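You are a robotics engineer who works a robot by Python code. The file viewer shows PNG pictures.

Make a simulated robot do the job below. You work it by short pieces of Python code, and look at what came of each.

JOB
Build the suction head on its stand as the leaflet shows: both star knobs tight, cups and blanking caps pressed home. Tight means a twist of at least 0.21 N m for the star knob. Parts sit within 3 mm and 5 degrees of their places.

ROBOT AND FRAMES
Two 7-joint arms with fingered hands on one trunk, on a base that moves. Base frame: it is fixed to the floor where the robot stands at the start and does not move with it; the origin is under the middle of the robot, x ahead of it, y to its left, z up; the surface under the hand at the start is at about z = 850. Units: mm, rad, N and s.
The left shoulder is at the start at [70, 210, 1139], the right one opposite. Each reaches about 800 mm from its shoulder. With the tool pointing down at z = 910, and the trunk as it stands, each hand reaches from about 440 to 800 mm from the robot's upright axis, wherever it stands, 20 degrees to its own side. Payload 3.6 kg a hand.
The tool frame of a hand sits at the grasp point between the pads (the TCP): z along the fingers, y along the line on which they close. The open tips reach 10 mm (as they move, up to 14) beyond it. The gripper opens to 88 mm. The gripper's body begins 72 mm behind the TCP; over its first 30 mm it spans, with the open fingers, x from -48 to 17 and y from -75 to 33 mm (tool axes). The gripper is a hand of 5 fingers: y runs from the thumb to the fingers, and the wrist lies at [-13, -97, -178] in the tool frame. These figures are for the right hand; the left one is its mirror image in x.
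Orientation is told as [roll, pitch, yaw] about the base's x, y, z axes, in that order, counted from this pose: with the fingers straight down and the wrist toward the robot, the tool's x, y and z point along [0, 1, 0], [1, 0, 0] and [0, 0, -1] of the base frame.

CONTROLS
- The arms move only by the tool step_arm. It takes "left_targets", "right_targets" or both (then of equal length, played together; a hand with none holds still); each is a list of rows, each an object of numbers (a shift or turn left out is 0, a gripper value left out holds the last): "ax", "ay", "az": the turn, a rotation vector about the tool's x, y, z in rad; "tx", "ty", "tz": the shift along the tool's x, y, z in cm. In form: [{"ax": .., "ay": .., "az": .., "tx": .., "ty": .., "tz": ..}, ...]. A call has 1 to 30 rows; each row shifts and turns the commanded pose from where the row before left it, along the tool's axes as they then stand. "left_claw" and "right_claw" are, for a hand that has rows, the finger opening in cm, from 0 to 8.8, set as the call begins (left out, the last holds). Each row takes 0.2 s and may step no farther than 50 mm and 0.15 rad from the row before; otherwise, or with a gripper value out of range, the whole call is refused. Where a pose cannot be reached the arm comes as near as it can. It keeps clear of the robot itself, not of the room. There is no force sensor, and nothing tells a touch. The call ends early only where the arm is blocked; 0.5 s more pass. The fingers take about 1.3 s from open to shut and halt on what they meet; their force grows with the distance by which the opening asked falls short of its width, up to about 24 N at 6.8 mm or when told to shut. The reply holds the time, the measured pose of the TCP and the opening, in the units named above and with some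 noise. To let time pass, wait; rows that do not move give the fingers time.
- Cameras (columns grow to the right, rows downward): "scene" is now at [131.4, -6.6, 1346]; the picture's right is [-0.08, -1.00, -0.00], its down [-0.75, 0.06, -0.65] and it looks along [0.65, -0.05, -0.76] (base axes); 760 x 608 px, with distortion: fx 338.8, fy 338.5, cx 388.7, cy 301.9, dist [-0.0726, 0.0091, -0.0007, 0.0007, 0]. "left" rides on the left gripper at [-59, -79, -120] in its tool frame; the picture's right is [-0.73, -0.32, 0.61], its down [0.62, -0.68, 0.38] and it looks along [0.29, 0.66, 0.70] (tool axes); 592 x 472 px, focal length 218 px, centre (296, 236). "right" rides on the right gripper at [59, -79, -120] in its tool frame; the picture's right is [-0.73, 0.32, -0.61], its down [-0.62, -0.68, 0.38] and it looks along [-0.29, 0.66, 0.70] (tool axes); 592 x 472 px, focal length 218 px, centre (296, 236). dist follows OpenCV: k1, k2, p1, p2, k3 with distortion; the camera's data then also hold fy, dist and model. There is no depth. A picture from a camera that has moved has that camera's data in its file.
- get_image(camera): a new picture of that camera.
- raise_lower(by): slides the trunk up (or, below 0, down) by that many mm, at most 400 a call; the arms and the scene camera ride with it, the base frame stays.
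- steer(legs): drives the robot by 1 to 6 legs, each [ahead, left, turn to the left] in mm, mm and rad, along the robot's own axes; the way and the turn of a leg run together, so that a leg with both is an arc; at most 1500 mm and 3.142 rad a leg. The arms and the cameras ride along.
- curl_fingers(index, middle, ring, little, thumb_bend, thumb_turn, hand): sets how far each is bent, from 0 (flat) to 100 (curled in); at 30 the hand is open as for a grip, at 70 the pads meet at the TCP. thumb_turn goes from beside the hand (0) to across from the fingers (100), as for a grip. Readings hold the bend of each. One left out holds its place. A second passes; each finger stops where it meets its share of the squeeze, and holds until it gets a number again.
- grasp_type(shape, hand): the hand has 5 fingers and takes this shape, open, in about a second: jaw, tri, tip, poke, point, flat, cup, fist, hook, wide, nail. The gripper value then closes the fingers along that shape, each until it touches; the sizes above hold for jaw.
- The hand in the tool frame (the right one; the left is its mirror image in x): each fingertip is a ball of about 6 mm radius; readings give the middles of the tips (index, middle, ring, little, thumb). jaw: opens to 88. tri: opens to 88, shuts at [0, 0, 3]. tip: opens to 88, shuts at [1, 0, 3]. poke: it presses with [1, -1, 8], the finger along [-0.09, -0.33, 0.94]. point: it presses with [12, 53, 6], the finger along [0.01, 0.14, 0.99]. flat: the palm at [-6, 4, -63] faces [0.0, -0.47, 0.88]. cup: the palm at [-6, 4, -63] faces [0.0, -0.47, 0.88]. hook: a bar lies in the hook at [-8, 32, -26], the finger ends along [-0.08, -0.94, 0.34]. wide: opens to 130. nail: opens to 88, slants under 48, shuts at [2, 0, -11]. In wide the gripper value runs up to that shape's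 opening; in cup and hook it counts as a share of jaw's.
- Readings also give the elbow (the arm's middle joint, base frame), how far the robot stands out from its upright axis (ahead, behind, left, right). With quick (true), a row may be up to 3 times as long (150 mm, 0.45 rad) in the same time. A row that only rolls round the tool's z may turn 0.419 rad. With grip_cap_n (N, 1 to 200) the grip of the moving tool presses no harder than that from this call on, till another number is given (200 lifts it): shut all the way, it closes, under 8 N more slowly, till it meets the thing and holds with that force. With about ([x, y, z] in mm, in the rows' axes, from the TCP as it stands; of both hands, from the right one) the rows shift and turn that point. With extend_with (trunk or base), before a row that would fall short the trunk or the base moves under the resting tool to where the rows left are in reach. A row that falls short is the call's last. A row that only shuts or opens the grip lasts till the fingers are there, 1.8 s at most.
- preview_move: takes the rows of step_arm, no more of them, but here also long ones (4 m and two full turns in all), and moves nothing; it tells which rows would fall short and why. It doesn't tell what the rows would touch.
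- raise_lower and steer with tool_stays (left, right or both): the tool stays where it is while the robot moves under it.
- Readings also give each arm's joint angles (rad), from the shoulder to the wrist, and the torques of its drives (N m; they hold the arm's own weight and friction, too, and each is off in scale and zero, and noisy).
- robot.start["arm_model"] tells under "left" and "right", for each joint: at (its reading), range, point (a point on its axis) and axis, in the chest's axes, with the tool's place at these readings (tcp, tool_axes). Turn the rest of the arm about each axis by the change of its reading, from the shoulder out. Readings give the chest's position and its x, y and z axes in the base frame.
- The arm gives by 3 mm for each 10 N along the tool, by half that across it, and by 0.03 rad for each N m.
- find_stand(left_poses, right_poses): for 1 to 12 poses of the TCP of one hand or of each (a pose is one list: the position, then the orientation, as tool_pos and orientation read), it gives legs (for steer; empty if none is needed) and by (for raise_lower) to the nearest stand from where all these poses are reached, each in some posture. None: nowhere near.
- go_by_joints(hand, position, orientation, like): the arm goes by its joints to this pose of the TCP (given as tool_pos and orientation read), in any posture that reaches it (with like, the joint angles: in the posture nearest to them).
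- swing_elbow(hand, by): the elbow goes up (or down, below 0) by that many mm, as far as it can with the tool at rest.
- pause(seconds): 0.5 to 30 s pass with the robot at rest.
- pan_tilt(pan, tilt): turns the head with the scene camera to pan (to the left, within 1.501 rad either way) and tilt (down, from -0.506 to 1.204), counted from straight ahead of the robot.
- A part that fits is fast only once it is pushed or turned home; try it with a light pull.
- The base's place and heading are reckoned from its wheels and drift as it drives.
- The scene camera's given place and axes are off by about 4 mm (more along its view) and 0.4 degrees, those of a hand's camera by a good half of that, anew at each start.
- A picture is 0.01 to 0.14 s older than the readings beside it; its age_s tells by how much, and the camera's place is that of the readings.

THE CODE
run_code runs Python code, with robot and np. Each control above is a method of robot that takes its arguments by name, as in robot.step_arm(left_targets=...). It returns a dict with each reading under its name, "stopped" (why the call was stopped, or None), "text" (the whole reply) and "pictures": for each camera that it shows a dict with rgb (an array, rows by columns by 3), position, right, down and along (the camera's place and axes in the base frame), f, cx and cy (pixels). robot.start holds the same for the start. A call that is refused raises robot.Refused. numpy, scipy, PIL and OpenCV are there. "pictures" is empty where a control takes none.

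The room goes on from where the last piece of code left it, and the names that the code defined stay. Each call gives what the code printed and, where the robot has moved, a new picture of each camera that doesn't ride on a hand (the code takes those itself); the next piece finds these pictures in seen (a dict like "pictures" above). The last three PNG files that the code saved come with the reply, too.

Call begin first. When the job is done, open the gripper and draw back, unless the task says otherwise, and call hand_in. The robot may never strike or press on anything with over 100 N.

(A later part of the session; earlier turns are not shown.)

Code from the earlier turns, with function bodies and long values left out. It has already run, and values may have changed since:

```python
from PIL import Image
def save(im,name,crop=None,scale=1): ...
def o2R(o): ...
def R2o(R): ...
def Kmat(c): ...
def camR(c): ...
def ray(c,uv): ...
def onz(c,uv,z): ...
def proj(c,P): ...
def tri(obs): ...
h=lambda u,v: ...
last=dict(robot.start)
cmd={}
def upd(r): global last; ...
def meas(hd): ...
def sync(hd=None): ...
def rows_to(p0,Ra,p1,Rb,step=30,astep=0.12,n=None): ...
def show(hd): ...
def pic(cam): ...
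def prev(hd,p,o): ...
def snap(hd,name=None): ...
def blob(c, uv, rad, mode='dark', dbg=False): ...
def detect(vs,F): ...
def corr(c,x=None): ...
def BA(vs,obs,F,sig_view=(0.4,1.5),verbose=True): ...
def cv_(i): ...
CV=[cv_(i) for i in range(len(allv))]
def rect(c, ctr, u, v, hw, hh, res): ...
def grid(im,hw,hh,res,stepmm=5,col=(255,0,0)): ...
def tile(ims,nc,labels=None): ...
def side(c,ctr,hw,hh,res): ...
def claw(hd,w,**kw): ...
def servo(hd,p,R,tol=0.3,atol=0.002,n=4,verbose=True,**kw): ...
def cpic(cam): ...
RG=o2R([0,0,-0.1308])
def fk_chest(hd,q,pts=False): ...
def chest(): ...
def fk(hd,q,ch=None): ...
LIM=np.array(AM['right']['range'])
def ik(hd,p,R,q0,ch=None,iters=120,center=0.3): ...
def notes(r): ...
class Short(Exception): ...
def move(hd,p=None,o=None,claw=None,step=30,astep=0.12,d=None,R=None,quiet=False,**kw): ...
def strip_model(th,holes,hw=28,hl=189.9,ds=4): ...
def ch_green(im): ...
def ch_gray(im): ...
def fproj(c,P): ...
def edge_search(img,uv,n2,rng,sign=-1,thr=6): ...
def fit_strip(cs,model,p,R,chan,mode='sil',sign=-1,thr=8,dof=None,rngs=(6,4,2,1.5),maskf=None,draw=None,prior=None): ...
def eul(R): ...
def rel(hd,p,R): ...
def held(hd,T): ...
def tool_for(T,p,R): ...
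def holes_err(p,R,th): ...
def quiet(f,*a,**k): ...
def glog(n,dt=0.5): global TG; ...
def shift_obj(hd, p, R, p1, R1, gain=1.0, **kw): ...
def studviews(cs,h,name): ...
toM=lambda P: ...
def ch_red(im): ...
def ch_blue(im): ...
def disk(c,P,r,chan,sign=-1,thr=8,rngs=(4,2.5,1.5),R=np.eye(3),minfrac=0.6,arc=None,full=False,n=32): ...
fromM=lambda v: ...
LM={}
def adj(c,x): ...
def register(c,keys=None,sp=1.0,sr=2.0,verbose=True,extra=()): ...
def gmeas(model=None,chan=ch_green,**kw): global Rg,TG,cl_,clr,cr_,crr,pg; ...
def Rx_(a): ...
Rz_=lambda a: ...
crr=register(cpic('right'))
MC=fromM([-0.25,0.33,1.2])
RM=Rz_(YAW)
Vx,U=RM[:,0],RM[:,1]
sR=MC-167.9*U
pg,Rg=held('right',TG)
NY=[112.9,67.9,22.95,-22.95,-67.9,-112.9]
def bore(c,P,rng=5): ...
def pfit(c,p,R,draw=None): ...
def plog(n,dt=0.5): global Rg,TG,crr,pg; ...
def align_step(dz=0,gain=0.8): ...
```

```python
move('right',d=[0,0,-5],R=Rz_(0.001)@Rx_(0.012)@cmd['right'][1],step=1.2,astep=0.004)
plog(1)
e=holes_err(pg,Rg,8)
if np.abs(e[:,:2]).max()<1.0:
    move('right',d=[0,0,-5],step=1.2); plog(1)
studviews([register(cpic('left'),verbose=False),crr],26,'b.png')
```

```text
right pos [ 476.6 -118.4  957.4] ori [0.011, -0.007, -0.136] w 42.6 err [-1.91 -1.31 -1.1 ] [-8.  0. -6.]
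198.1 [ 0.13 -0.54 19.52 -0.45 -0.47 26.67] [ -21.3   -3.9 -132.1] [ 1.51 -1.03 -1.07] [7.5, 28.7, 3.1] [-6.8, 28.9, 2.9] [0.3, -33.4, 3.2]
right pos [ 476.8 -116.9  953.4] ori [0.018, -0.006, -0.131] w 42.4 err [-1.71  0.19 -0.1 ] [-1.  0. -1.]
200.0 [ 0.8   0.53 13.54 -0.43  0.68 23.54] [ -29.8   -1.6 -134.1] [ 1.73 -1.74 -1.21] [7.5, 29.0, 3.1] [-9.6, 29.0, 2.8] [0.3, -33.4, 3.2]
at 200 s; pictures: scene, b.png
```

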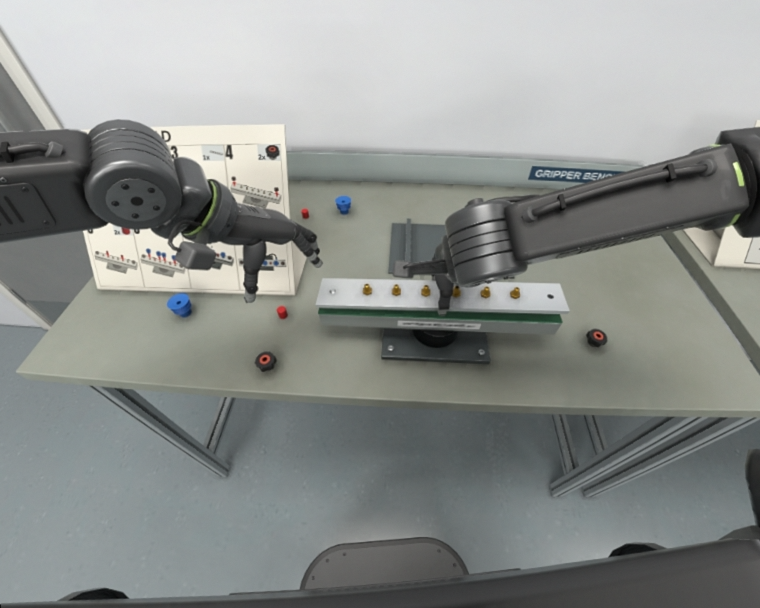

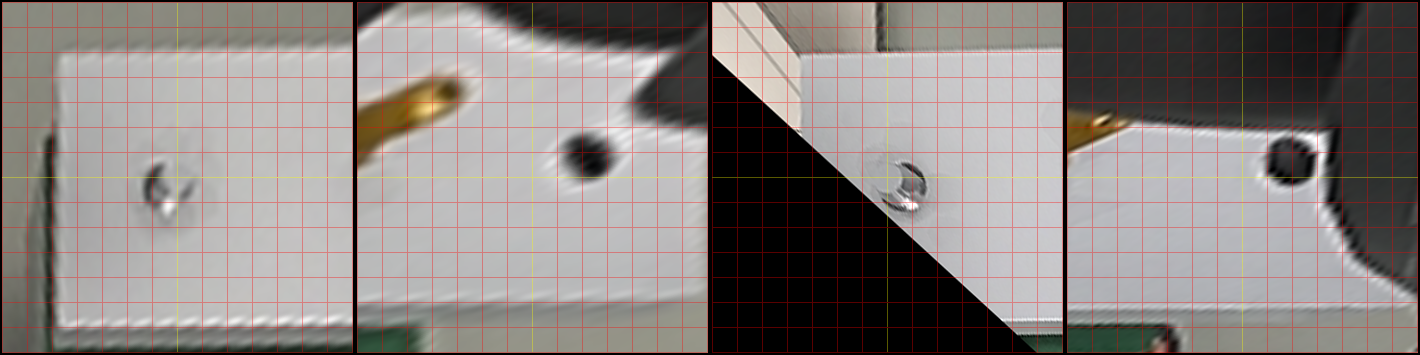

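```python
align_step(dz=-2); plog(1)
align_step(dz=-2); plog(1)
```

```text
201.6 [-0.8   0.2  12.43  0.99  0.26 18.79] [ -18.9   -6.9 -125. ] [ 0.31 -0.5  -1.2 ] [7.5, 29.0, 3.1] [-6.8, 29.2, 3.3] [0.3, -33.4, 3.2]
203.1 [ 0.62 -0.01  9.47 -0.8   0.09 17.29] [ -23.3   -4.5 -134.6] [ 0.82 -0.81 -2.18] [7.5, 29.0, 3.1] [-6.8, 29.2, 3.3] [0.3, -32.6, 3.3]
at 203 s; pictures: scene
```

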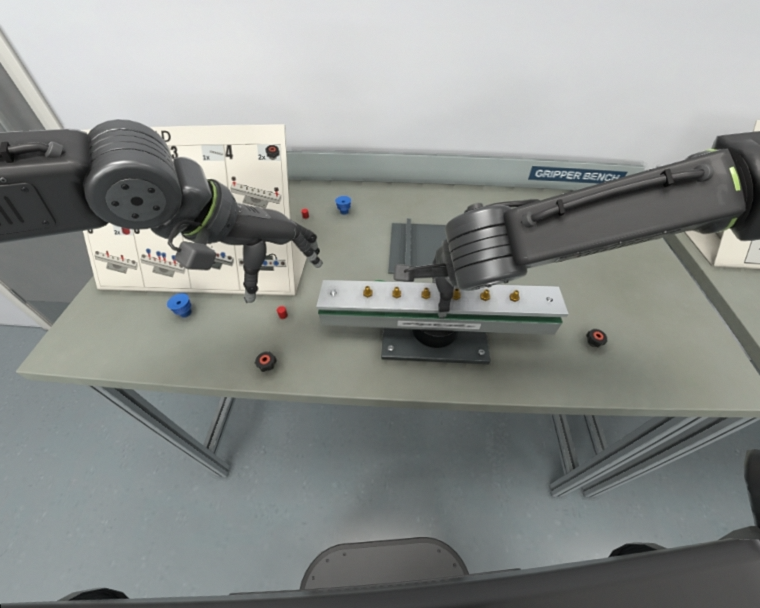

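```python
move('right',d=[0,0,-5],R=Rz_(0.002)@Rx_(0.012)@cmd['right'][1],step=1.2,astep=0.004); plog(1)
move('right',d=[0,0,-4.5],step=1.2); plog(1)
```

```text
right pos [ 477.  -118.1  943.8] ori [0.029, -0.002, -0.132] w 42.4 err [-1.2  -0.38 -0.7 ] [-1.  5. -2.]
204.9 [ 1.23  0.39  5.48 -1.02  0.45 11.73] [ -18.6   -7.3 -137. ] [ 2.24 -1.49 -0.71] [7.5, 29.0, 3.1] [-6.8, 29.2, 3.3] [0.3, -32.6, 3.3]
right pos [ 477.  -117.2  939.3] ori [0.029, -0.004, -0.132] w 42.4 err [-1.2   0.52 -0.7 ] [-2.  3. -2.]
206.6 [-0.12  0.44  3.09 -1.17  0.46  5.83] [  -8.2   -5.6 -133.6] [ 1.85 -3.54 -0.78] [7.5, 29.0, 3.1] [-6.8, 29.2, 3.3] [0.3, -32.6, 3.3]
at 207 s; pictures: scene
```

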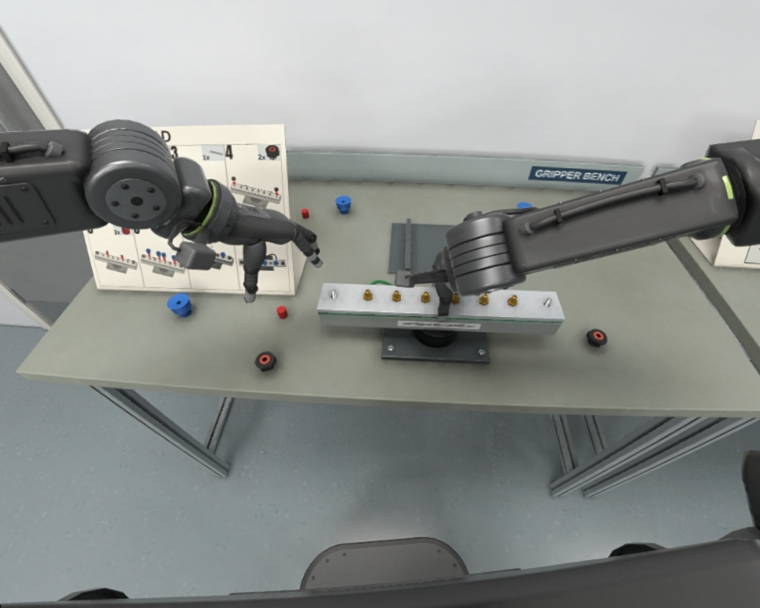

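```python
move('right',d=Vx*0.6+[0,0,-1.3],step=1); plog(1)
claw('right',72); upd(robot.pause(seconds=0.5))
move('right',d=[0,0,70],step=15)
move('right',R=RG)
upd(robot.pause(seconds=0.5))
crr=register(cpic('right')); clr=register(cpic('left'))
pg,Rg=pfit(crr,MC+[0,0,11],RM,draw='a.png'); print(holes_err(pg,Rg,8).ravel(),eul(Rg))
pg,Rg=pfit(clr,MC+[0,0,11],RM,draw='b.png'); print(holes_err(pg,Rg,8).ravel(),eul(Rg))
for y in NY:
    P=fromM([0,y,27.7]); o=[(c,bore(c,P,3)) for c in (crr,clr)]
    if all(x[1] is not None for x in o): X,e=tri(o); print(y,toM(X),e)
```

```text
right pos [ 477.6 -118.2  936.5] ori [0.029, -0.002, -0.132] w 42.4 err [-1.19 -0.41 -2.2 ] [-1.  5. -2.]
208.3 [0.8  0.1  2.95 0.35 0.1  2.56] [   1.2    3.2 -131.8] [ 1.38 -1.28 -1.57] [7.5, 29.0, 3.1] [-6.8, 29.2, 3.3] [0.3, -32.6, 3.3]
right pos [ 478.5 -118.2 1007.6] ori [0.029, -0.002, -0.132] w 71.9 err [-0.29 -0.41 -1.1 ] [-1.  5. -2.]
right pos [ 476.8 -117.9 1007.2] ori [0.002, -0.005, -0.131] w 71.9 err [-1.99 -0.11 -1.5 ] [ 1. -5. -0.]
 reg right ['sFL', 'sFR', 'kR', 'cA'] pre [1.3 0.7 0.7 1. ] post [0.2 0.2 0.  0. ] [0.49 0.26 1.13 0.53 0.55 0.59]
 reg left ['sFL', 'sFR', 'kL', 'kR'] pre [0.6 0.6 0.8 0.4] post [0.2 0.3 0.  0.1] [-0.48 -0.46 -0.32 -1.34  0.35 -0.52]
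[0.83 0.33 2.52 0.36 0.33 2.47] [   0.2    5.6 -131.9]
[0.99 0.51 2.92 0.57 0.51 2.94] [  -0.1   -1.8 -131.7]
112.9 [  0.84 113.35  27.84] [0.3, 0.2]
67.9 [ 0.87 68.39 27.54] [0.1, 0.0]
22.95 [ 0.76 23.43 28.02] [0.1, 0.1]
-22.95 [  0.7  -22.85  27.32] [0.0, 0.0]
-112.9 [   0.61 -112.73   27.16] [0.1, 0.1]
at 213 s; pictures: scene, a.png, b.png
```

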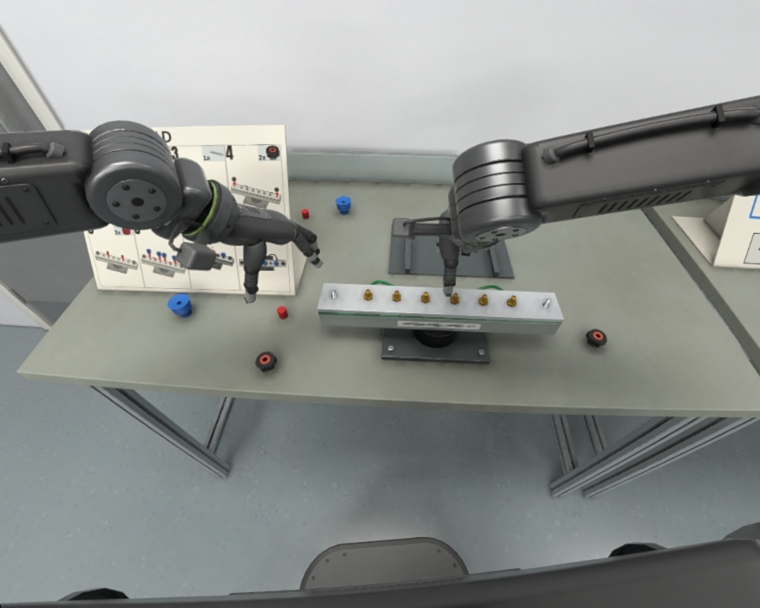

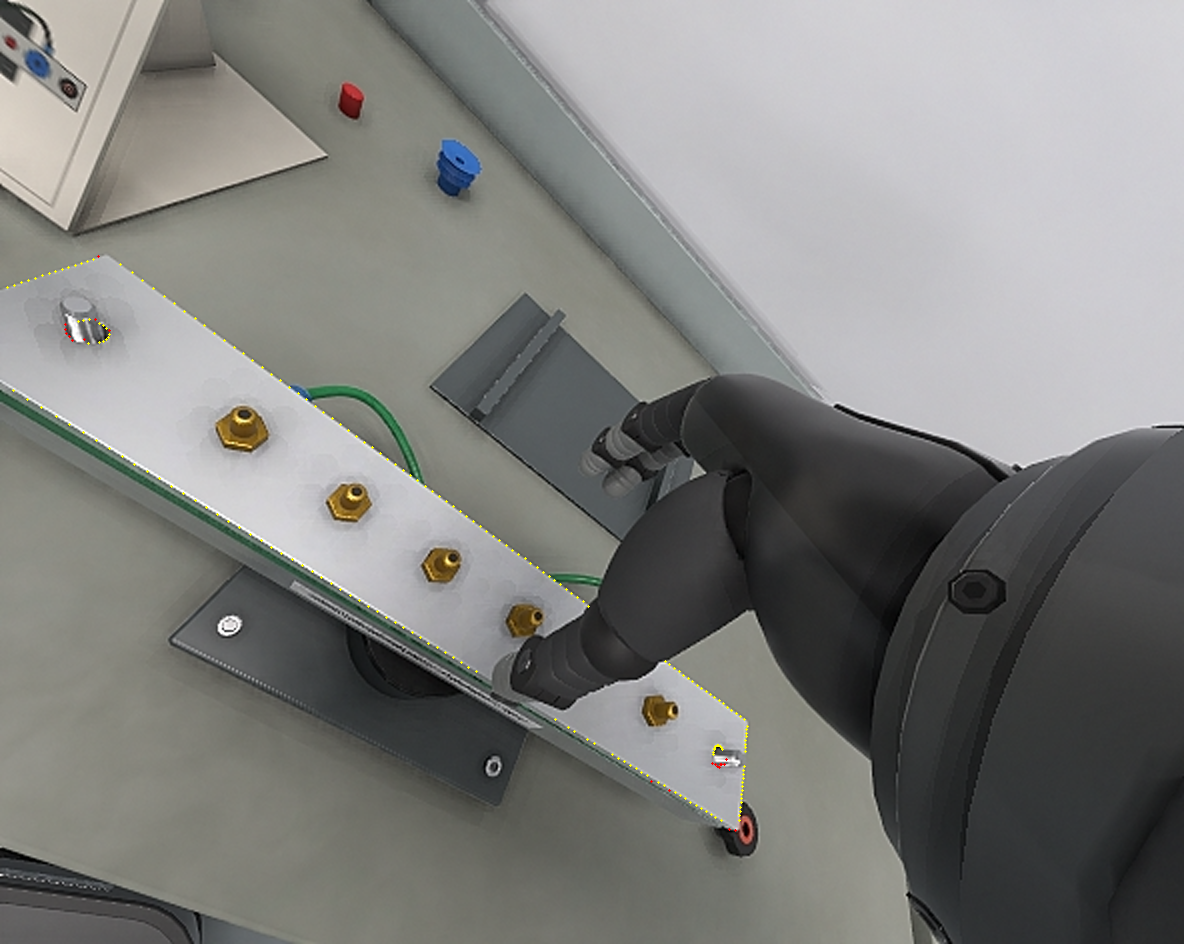

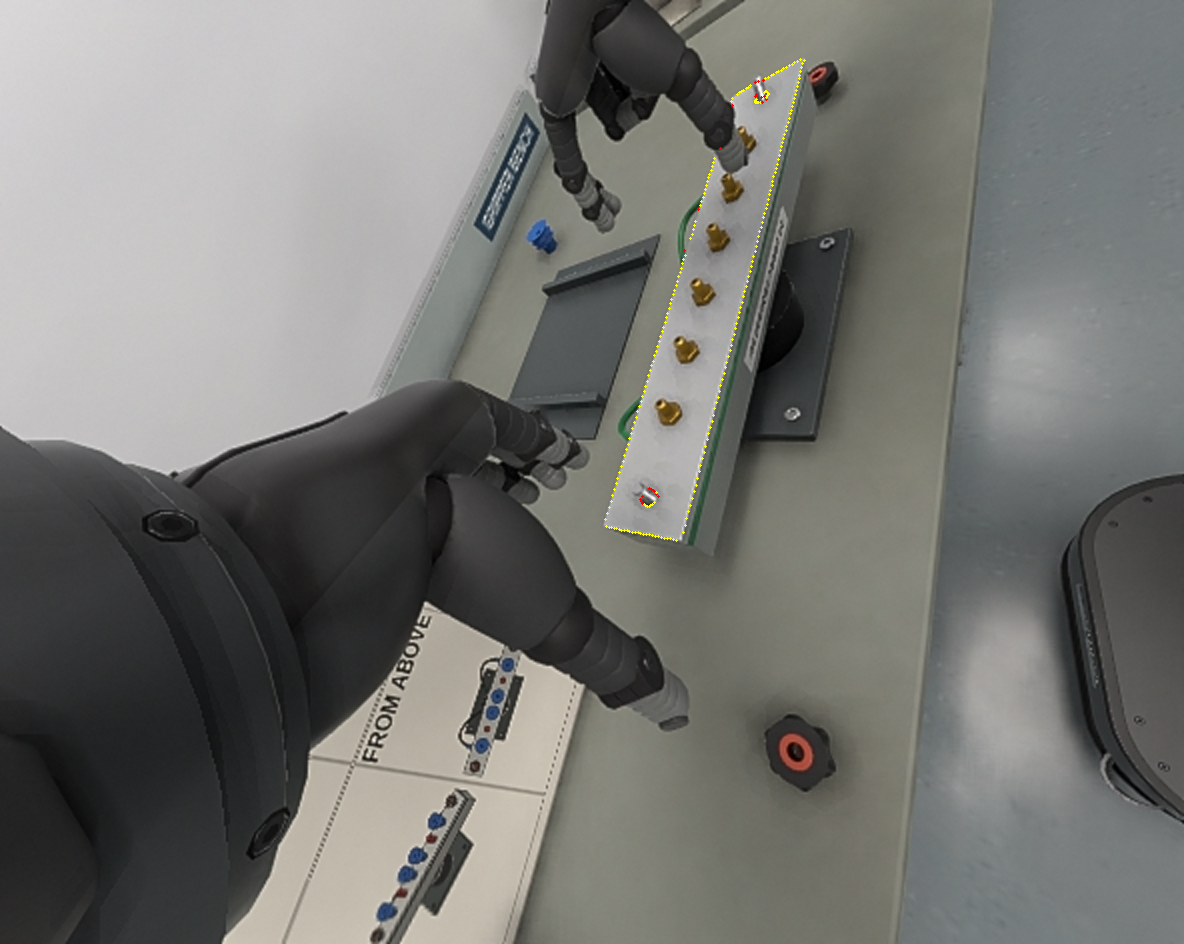

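```python
PLp,PLR=MC+Vx*0.7+U*0.35+[0,0,10.9],Rz_(-0.1318)
kR=LM['kR'][0].copy(); kL=LM['kL'][0].copy()
move('right',[450,-380,1000],R=RG)
c1=register(cpic('right'))
move('right',[kR[0],kR[1],920],R=RG)
upd(robot.pause(seconds=0.5))
c2=cpic('right'); save(c2,'a.png',scale=2)
print(last['right_joint angles'],last["right joints allow a turn about the tool's z of"])
def bright(im,g=0.5): return (255*(im/255.)**g).astype(np.uint8)
ims=[grid(bright(rect(c,P,[0,-1,0],[1,0,0],25,25,0.125)),25,25,0.125) for c,P in ((c1,kR),(c2,kR),(clr,kL),(CV[13],kL-[0,0,3]))]
ims+=[grid(bright(side(c,P-[0,0,10],25,25,0.125)[0]),25,25,0.125) for c,P in ((CV[16],kL),(CV[19],kL))]
Image.fromarray(tile(ims,3)).save('b.png')
```

```text
right pos [ 447.7 -381.4  998.4] ori [-0.002, 0.001, -0.13] w 71.9 err [-2.3 -1.4 -1.6] [-2.  1.  1.]
 reg right ['kR', 'cB'] pre [0.8 0.6] post [0. 0.] [-0.52 -0.43  0.76  0.34  0.95 -0.  ]
right pos [ 429.4 -395.5  917.2] ori [-0.002, 0.001, -0.13] w 71.9 err [-2.54 -1.33 -2.8 ] [-2.  1.  1.]
[2.178, 1.698, -2.297, 2.204, 0.988, -1.03, 0.805] [0.698, -1.92]
at 218 s; pictures: scene, a.png, b.png
```

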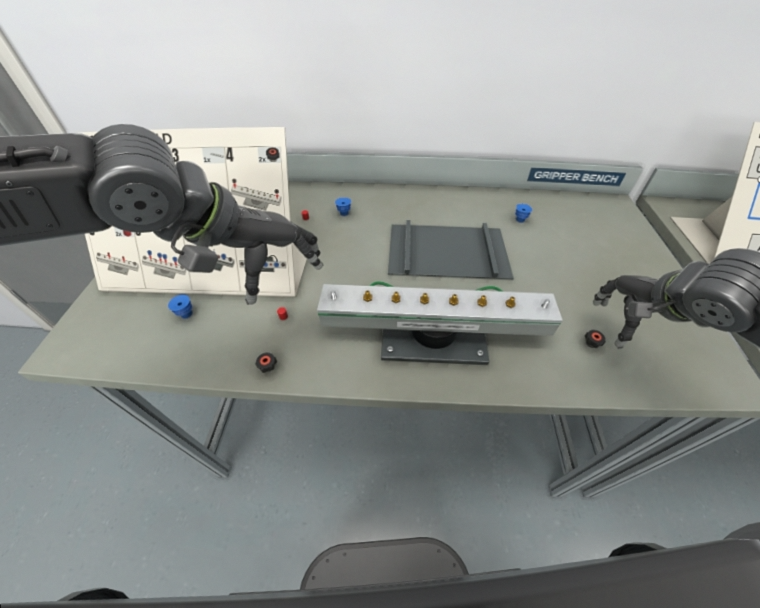

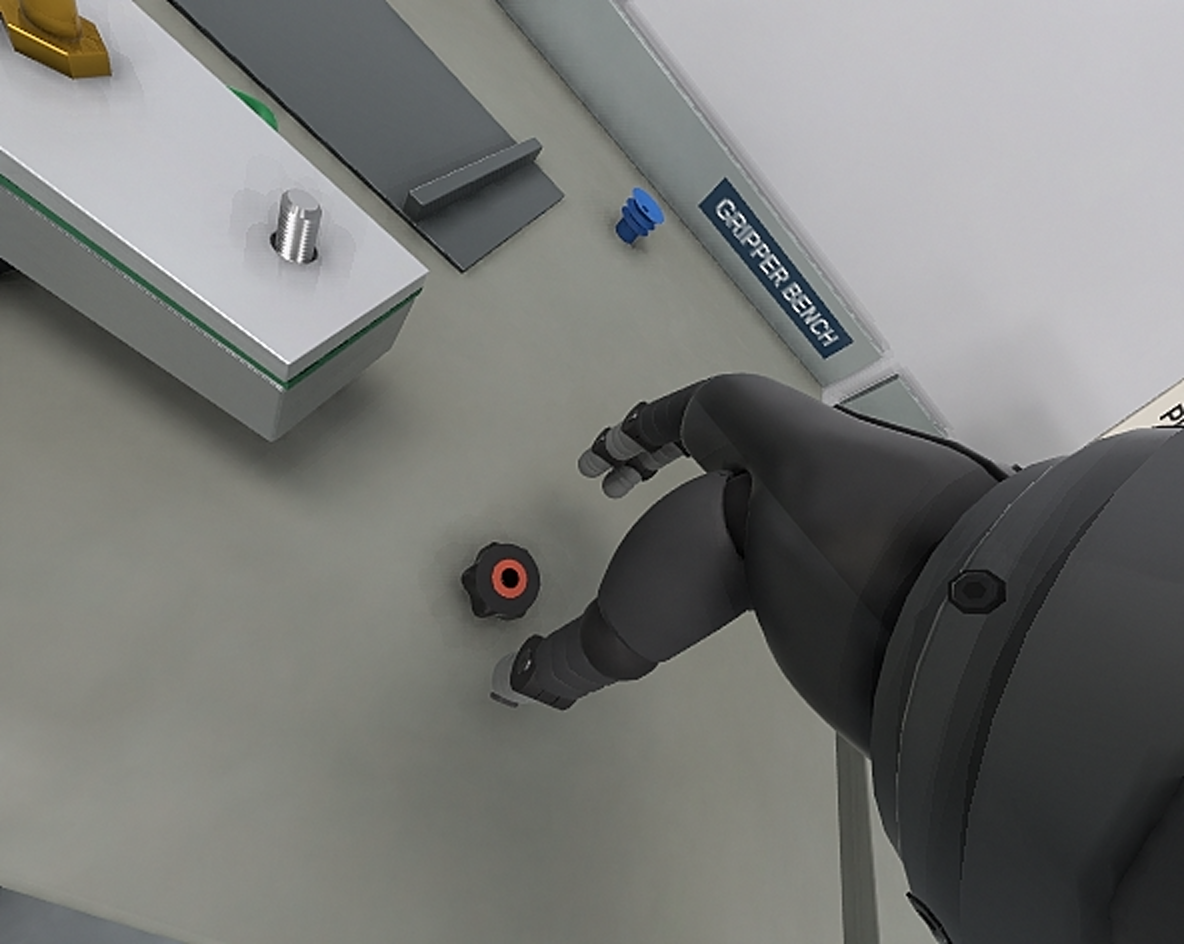

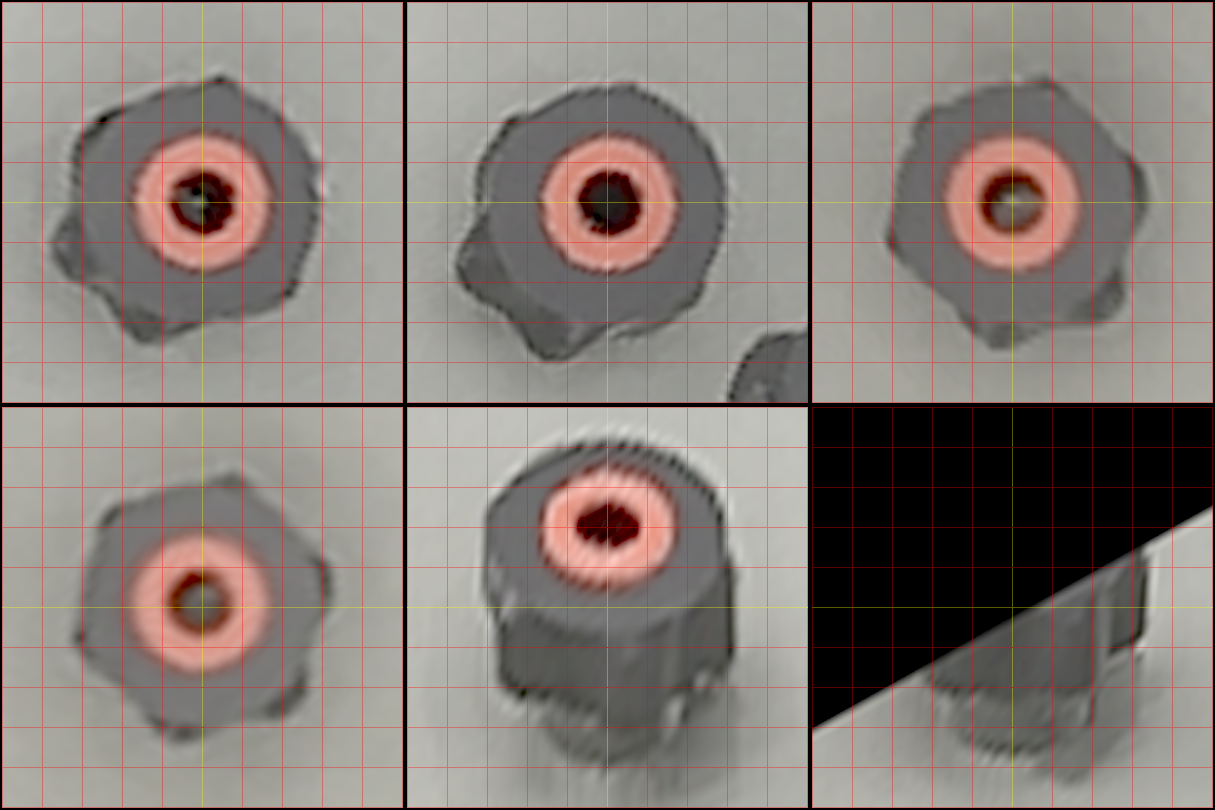

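```python
def turnrange(hd): return last.get(hd+" joints allow a turn about the tool's z of")
def ring(c,P,R=np.eye(3),rngs=(6,3,1.5),minfrac=0.4):
    d=disk(c,P,8.5,ch_red,-1,15,rngs=rngs,R=R,full=True,minfrac=minfrac); return d
RK=o2R([0,0,0.367])
move('right',[kR[0]+1.5,kR[1]+1,895],R=RK,claw=50)
upd(robot.pause(seconds=0.5))
c=cpic('right'); d=ring(c,kR); print(d[1]-kR,d[2:]); pt,Rt=meas('right'); e=d[1]-pt; print('knob - tcp',e)
move('right',d=[e[0],e[1],e[2]-4.0],step=6)
c=cpic('right'); d=ring(c,kR); pt,Rt=meas('right'); print(d and (d[1]-pt,d[2:]))
save(c,'a.png',scale=2); print(last['right_fingertips'])
```

```text
right pos [ 433.  -393.5  893.5] ori [-0.003, 0.0, 0.368] w 44.3 err [-0.44 -0.33 -1.5 ] [-3. -1.  1.]
Traceback (most recent call last):
  File "code55", line 8, in <module>
    c=cpic('right'); d=ring(c,kR); print(d[1]-kR,d[2:]); pt,Rt=meas('right'); e=d[1]-pt; print('knob - tcp',e)
                                         ~^^^
TypeError: 'NoneType' object is not subscriptable
at 220 s; pictures: scene
```

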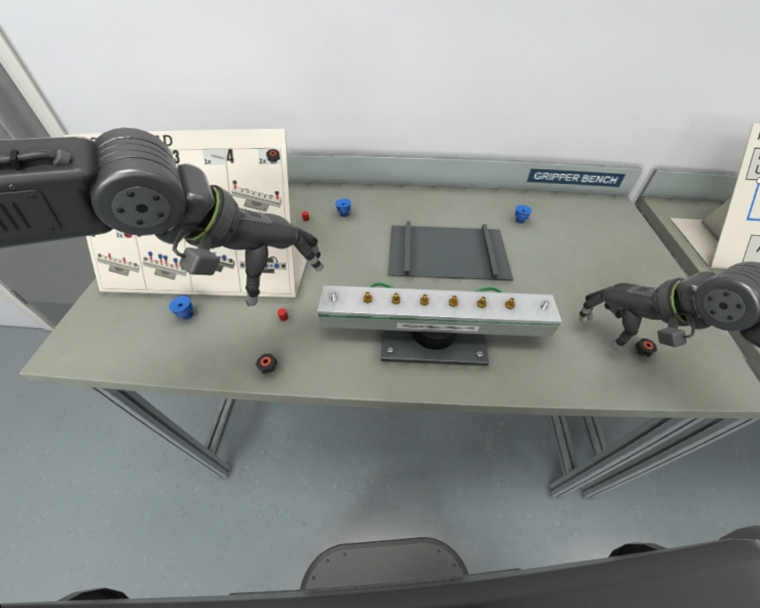

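```python
print(last['text'])
save(c,'a.png',scale=2)
s_=pic('scene'); save(s_,'b.png',(520,260,760,420),5)
print(onz(s_,(648,346),873))
```

```text
time_s: 219.8
left_tool_pos: [455.8, 104.2, 1023.6]
left_orientation: [0.004, 0.007, -0.902]
left_width: 87.9
left_shape: jaw
left_bend: [30.0, 30.0, 30.0, 30.0, 30.0, 97.0]
left_fingertips: [[-4.5, 48.7, 2.1], [9.2, 51.2, 2.6], [22.7, 49.9, 0.0], [36.0, 48.2, -16.3], [-0.3, -50.1, 1.2]]
left_joint angles: [2.19, 0.887, -2.098, 2.135, 1.693, -0.737, 0.309]
left_joint torques: [12.24, -3.22, 5.24, -0.82, -0.12, 0.48, 0.01]
left_elbow: [249.3, 430.5, 1258.1]
right_tool_pos: [433.0, -393.5, 893.5]
right_orientation: [-0.002, -0.002, 0.369]
right_width: 49.8
right_shape: tri
right_bend: [47.0, 47.0, 95.0, 96.0, 48.0, 100.0]
right_fingertips: [[6.9, 30.4, 3.7], [-7.6, 31.3, 3.2], [-21.2, -6.1, -46.3], [-30.7, -7.3, -52.2], [0.4, -31.9, 3.6]]
right_joint angles: [2.044, 1.684, -2.25, 2.033, 1.415, -0.763, 0.017]
right_joint torques: [5.66, -4.01, 6.26, 0.38, 0.0, 0.52, -0.04]
right_elbow: [68.6, -518.9, 1124.0]
trunk travel left (down, up): [-682.0, 258.0]
robot x, y, heading: [2.4, -4.6, 0.002]
stands out: [522.0, 267.0, 503.0, 582.0]
chest position: [1.4, -1.4, 1145.9]
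chest axes: [[1.0, 0.0, -0.002], [0.0, 1.0, 0.0008], [0.002, -0.0008, 1.0]]
head pan, tilt: [-0.075, 0.857]
[ 407.82 -481.8   873.  ]
at 220 s; pictures: a.png, b.png
```

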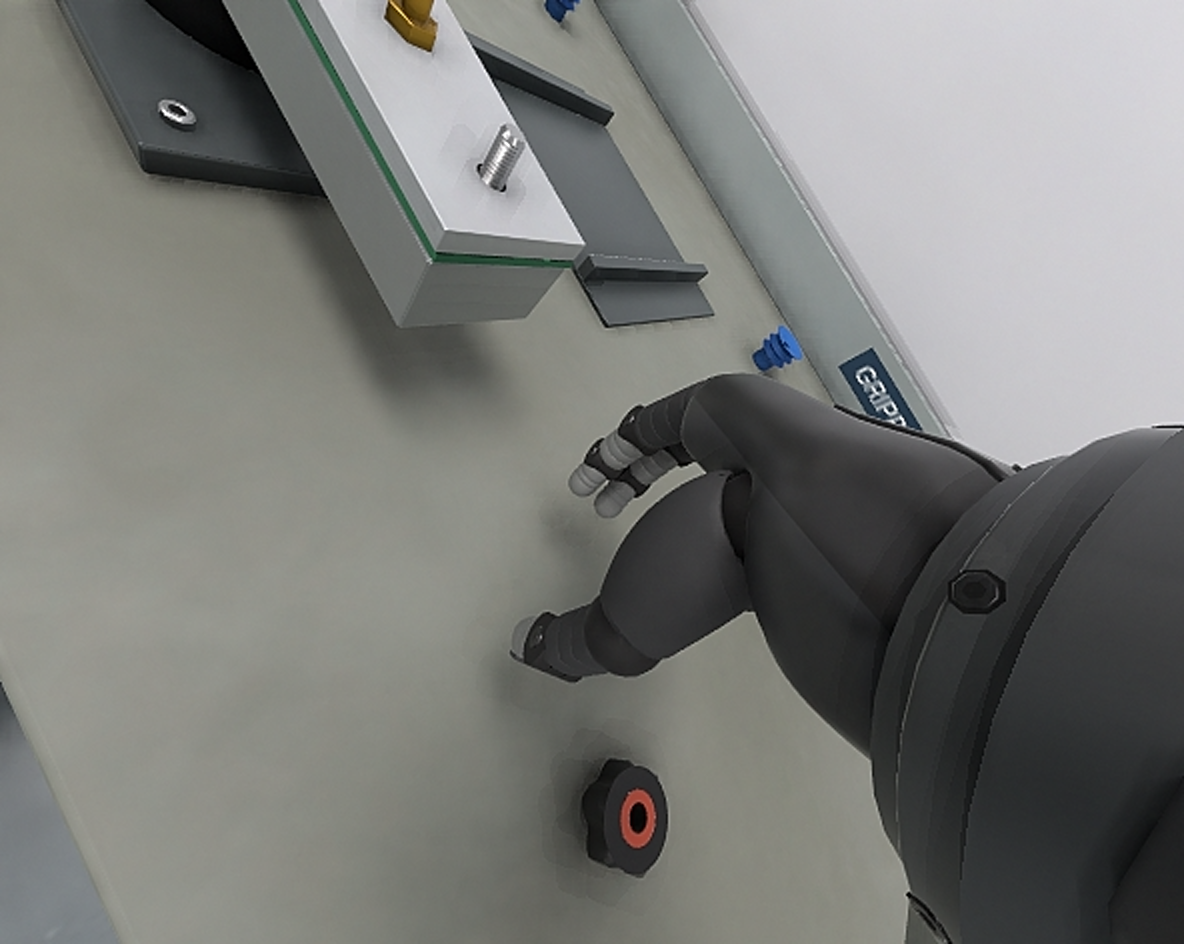

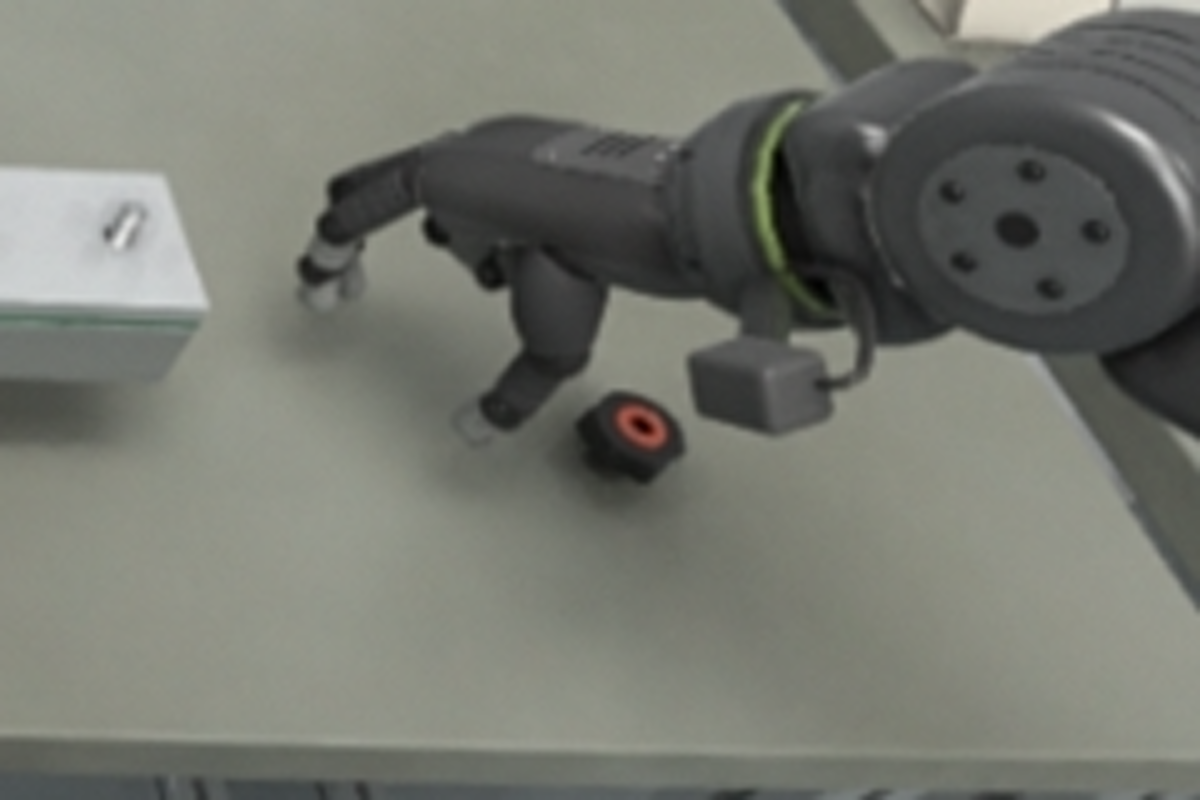

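```python
LM.pop('kR')
move('right',d=[0,0,25],step=5)
move('right',d=[0,0,50],step=10)
print(last['chest position'],last['right_joint angles'],last['right_elbow'])
claw('right',72); upd(robot.pause(seconds=0.5))
r=upd(robot.step_arm(right_targets=[{'tx':0.01}],right_claw=5.0))
print(last['time_s'],last['right_width'],last['right_fingertips'])
for i in range(5):
    r=upd(robot.step_arm(right_targets=[{'tx':0.01*(-1)**(i+1)}]))
    print(last['time_s'],last['right_width'],last['right_fingertips'])
```

```text
right pos [ 432.6 -395.2  918.7] ori [-0.002, -0.002, 0.369] w 50.0 err [-0.84 -2.03 -1.3 ] [-1. -3.  2.]
right pos [ 431.9 -394.   969.8] ori [-0.002, -0.002, 0.369] w 50.0 err [-1.54 -0.83 -0.2 ] [-1. -3.  2.]
[3.3, -0.4, 1138.3] [2.119, 1.707, -2.039, 2.065, 1.536, -1.025, 0.009] [62.1, -519.7, 1119.5]
225.7 49.1 [[7.1, 31.1, 3.6], [-7.1, 31.5, 3.1], [-21.2, -6.1, -46.3], [-30.7, -7.3, -52.2], [0.1, -30.8, 2.1]]
226.0 49.4 [[7.1, 31.1, 3.6], [-7.1, 31.5, 3.1], [-21.2, -6.1, -46.3], [-30.7, -7.3, -52.2], [0.4, -31.9, 1.6]]
226.3 49.4 [[7.1, 31.1, 3.6], [-7.1, 31.5, 3.1], [-21.2, -6.1, -46.3], [-30.7, -7.3, -52.2], [0.4, -31.9, 1.6]]
226.6 49.4 [[7.1, 31.1, 3.6], [-7.1, 31.5, 3.1], [-21.2, -6.1, -46.3], [-30.7, -7.3, -52.2], [0.4, -31.9, 1.6]]
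226.9 49.4 [[7.1, 31.1, 3.6], [-7.1, 31.5, 3.1], [-21.2, -6.1, -46.3], [-30.7, -7.3, -52.2], [0.4, -31.9, 1.6]]
227.2 49.4 [[7.1, 31.1, 3.6], [-7.1, 31.5, 3.1], [-21.2, -6.1, -46.3], [-30.7, -7.3, -52.2], [0.4, -31.9, 1.6]]
at 227 s; pictures: scene
```

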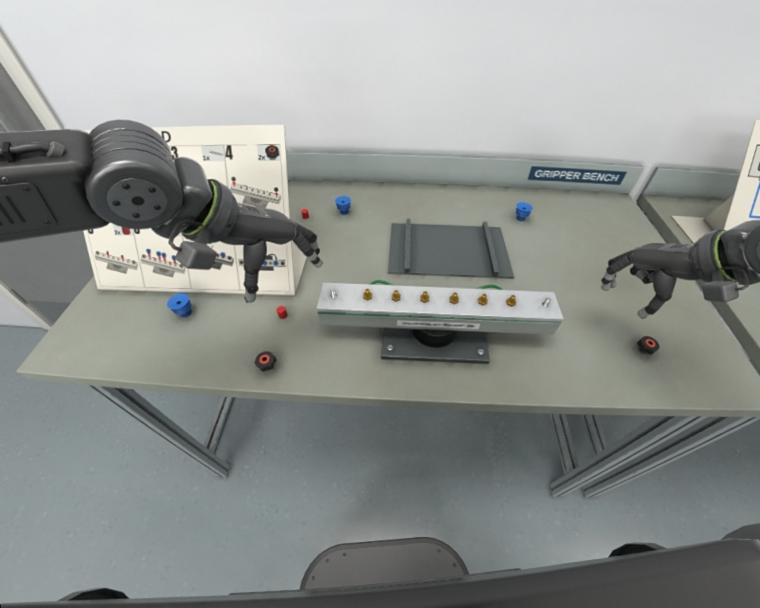

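```python
def ik_best(hd,p,R,q0,ch):
    # keep away from limits and from q2 = pi/2
    q=np.array(q0,float); mid=LIM.mean(1); half=(LIM[:,1]-LIM[:,0])/2
    return ik(hd,p,R,q0,ch,iters=60)
ch0=chest()
def sweep(hd,P,yaws,off,q0):
    ch=(ch0[0]+np.array(off,float),ch0[1]); q=q0; out=[]
    for y in yaws:
        q,e,mg,el=ik(hd,np.array(P,float),o2R([0,0,y]),q,ch,iters=45); out.append((y,q.copy(),e,mg,el))
    return out
for off in ([0,0,0],[-80,0,0],[-80,-100,0],[0,0,150],[-60,-150,100],[-120,-150,0]):
    print(off)
    for y,q,e,mg,el in sweep('right',[sR[0],sR[1],958],[1.7,1.2,0.6,0,-0.5,-0.9],off,[2.0,1.0,-2.1,2.0,1.7,-0.8,0]):
        print('  ',y,q,round(e,1),round(mg,2),el.round(0))
```

```text
[0, 0, 0]
   1.7 [ 1.86  1.18 -1.95  1.69  2.3  -1.27 -1.36] 0.0 0.15 [ 209. -484. 1168.]
   1.2 [ 1.76  1.35 -1.8   1.89  2.04 -1.03 -0.79] 0.0 0.39 [ 167. -503. 1150.]
   0.6 [ 1.69  1.44 -1.7   2.14  1.5  -0.91  0.11] 0.0 0.38 [ 138. -511. 1142.]
   0 [ 1.74  1.39 -1.76  2.3   1.03 -1.16  1.03] 0.0 0.22 [ 155. -506. 1147.]
   -0.5 [ 2.17  1.15 -2.26  2.31  1.   -1.37  1.72] 0.0 0.04 [ 201. -481. 1205.]
   -0.9 [ 2.33  0.87 -2.48  2.24  1.2  -1.41  2.19] 0.0 0.0 [ 240. -433. 1267.]
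[-80, 0, 0]
   1.7 [ 1.8   0.92 -1.96  1.27  2.42 -1.34 -1.52] 0.0 0.07 [ 195. -438. 1175.]
   1.2 [ 1.74  1.1  -1.82  1.54  2.16 -1.05 -0.94] 0.0 0.37 [ 154. -471. 1160.]
   0.6 [ 1.74  1.21 -1.79  1.82  1.62 -0.85 -0.  ] 0.0 0.56 [ 125. -487. 1155.]
   0 [ 1.81  1.17 -1.87  1.98  1.11 -1.04  0.96] 0.0 0.37 [ 134. -482. 1165.]
   -0.5 [ 2.06  0.98 -2.19  1.99  1.06 -1.25  1.62] 0.0 0.17 [ 168. -451. 1213.]
   -0.9 [ 2.18  0.75 -2.38  1.91  1.25 -1.34  2.03] 0.0 0.08 [ 198. -405. 1257.]
[-80, -100, 0]
   1.7 [ 1.74  0.81 -1.85  1.41  2.33 -1.2  -1.28] 0.0 0.22 [ 222. -512. 1170.]
   1.2 [ 1.73  0.95 -1.8   1.67  2.03 -0.91 -0.64] 0.0 0.5 [ 191. -543. 1164.]
   0.6 [ 1.78  1.01 -1.84  1.91  1.41 -0.84  0.39] 0.0 0.58 [ 176. -554. 1169.]
   0 [ 1.93  0.88 -2.02  2.02  1.06 -1.08  1.31] 0.0 0.33 [ 196. -531. 1202.]
   -0.5 [ 2.13  0.62 -2.28  1.98  1.19 -1.22  1.91] 0.0 0.19 [ 223. -471. 1262.]
   -0.9 [ 2.2   0.41 -2.4   1.86  1.45 -1.29  2.22] 0.0 0.12 [ 237. -415. 1291.]
[0, 0, 150]
   1.7 [ 1.38  1.11 -1.8   1.56  2.2  -1.05 -1.56] 0.0 0.36 [ 228. -473. 1252.]
   1.2 [ 1.27  1.26 -1.69  1.76  1.97 -0.74 -1.  ] 0.0 0.68 [ 187. -493. 1249.]
   0.6 [ 1.2   1.34 -1.67  2.    1.16 -0.56  0.2 ] 0.0 0.51 [ 161. -502. 1250.]
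   0 [ 1.08  1.29 -1.57  2.15  0.55 -0.94  1.22] 0.0 0.36 [ 170. -497. 1236.]
   -0.5 [ 1.4   1.13 -1.93  2.17  0.53 -1.3   1.84] 0.0 0.11 [ 222. -476. 1252.]
   -0.9 [ 1.75  0.87 -2.35  2.1   0.8  -1.39  2.37] 0.0 0.02 [ 285. -431. 1307.]
[-60, -150, 100]
   1.7 [ 1.49  0.75 -1.77  1.49  2.15 -0.99 -1.21] 0.0 0.42 [ 254. -548. 1212.]
   1.2 [ 1.49  0.87 -1.78  1.73  1.77 -0.71 -0.48] 0.0 0.7 [ 230. -576. 1214.]
   0.6 [ 1.47  0.9  -1.79  1.95  1.   -0.78  0.69] 0.0 0.57 [ 223. -582. 1212.]
   0 [ 1.65  0.74 -2.01  2.02  0.75 -1.11  1.59] 0.0 0.3 [ 256. -547. 1245.]
   -0.5 [ 1.88  0.44 -2.3   1.95  0.99 -1.23  2.2 ] 0.0 0.18 [ 289. -472. 1308.]
   -0.9 [ 1.95  0.25 -2.39  1.82  1.31 -1.28  2.48] 0.0 0.13 [ 300. -417. 1329.]
[-120, -150, 0]
   1.7 [ 1.69  0.6  -1.8   1.19  2.34 -1.22 -1.28] 0.0 0.2 [ 219. -509. 1164.]
   1.2 [ 1.71  0.75 -1.78  1.48  2.04 -0.9  -0.62] 0.0 0.51 [ 194. -547. 1165.]
   0.6 [ 1.78  0.79 -1.86  1.74  1.43 -0.8   0.44] 0.0 0.61 [ 183. -559. 1179.]
   0 [ 1.92  0.66 -2.03  1.83  1.12 -1.04  1.35] 0.0 0.37 [ 198. -528. 1214.]
   -0.5 [ 2.07  0.42 -2.25  1.75  1.29 -1.18  1.88] 0.0 0.23 [ 213. -465. 1262.]
   -0.9 [ 2.12  0.23 -2.36  1.61  1.55 -1.28  2.15] 0.0 0.13 [ 220. -410. 1280.]
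at 227 s; pictures: none, as the robot has not moved
```

```python
move('right',d=[0,0,60],step=12)
r=upd(robot.steer(legs=[[-90,-160,0]])); print(notes(r),last['robot x, y, heading'],last['chest position'])
sync(); show('left'); show('right')
move('left',[440,20,1030],[0,0,-0.9],step=20)
move('right',[450,-380,1020],[0,0,0.3],step=20)
upd(robot.pause(seconds=0.5))
cl_=cpic('left'); cr_=cpic('right'); save(cl_,'a.png',scale=2); save(cr_,'b.png',scale=2)
print(last['right_joint angles'],last['left_joint angles'])
```

```text
right pos [ 432.2 -393.  1028. ] ori [-0.002, -0.002, 0.369] w 49.4 err [-1.24  0.17 -2.  ] [-1. -3.  2.]
[] [-92.5, -160.6, 0.001] [-88.5, -161.7, 1138.7]
left pos [ 365.4  -56.5 1025.6] ori [0.003, 0.009, -0.903] w 87.9 err [0. 0. 0.] [0. 0. 0.]
right pos [ 341.9 -553.  1028.8] ori [-0.004, 0.0, 0.365] w 49.4 err [0. 0. 0.] [0. 0. 0.]
left pos [ 440.4   19.7 1030.5] ori [-0.006, -0.005, -0.905] w 87.9 err [ 0.4 -0.3  0.5] [-8.  2. -5.]
right pos [ 449.8 -378.8 1018.6] ori [-0.002, 0.002, 0.3] w 49.4 err [-0.2  1.2 -1.4] [-3.  1.  0.]
[2.037, 1.035, -1.957, 1.941, 1.403, -0.977, 0.684] [2.094, 0.962, -2.035, 1.806, 1.962, -0.84, -0.185]
at 236 s; pictures: scene, a.png, b.png
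```

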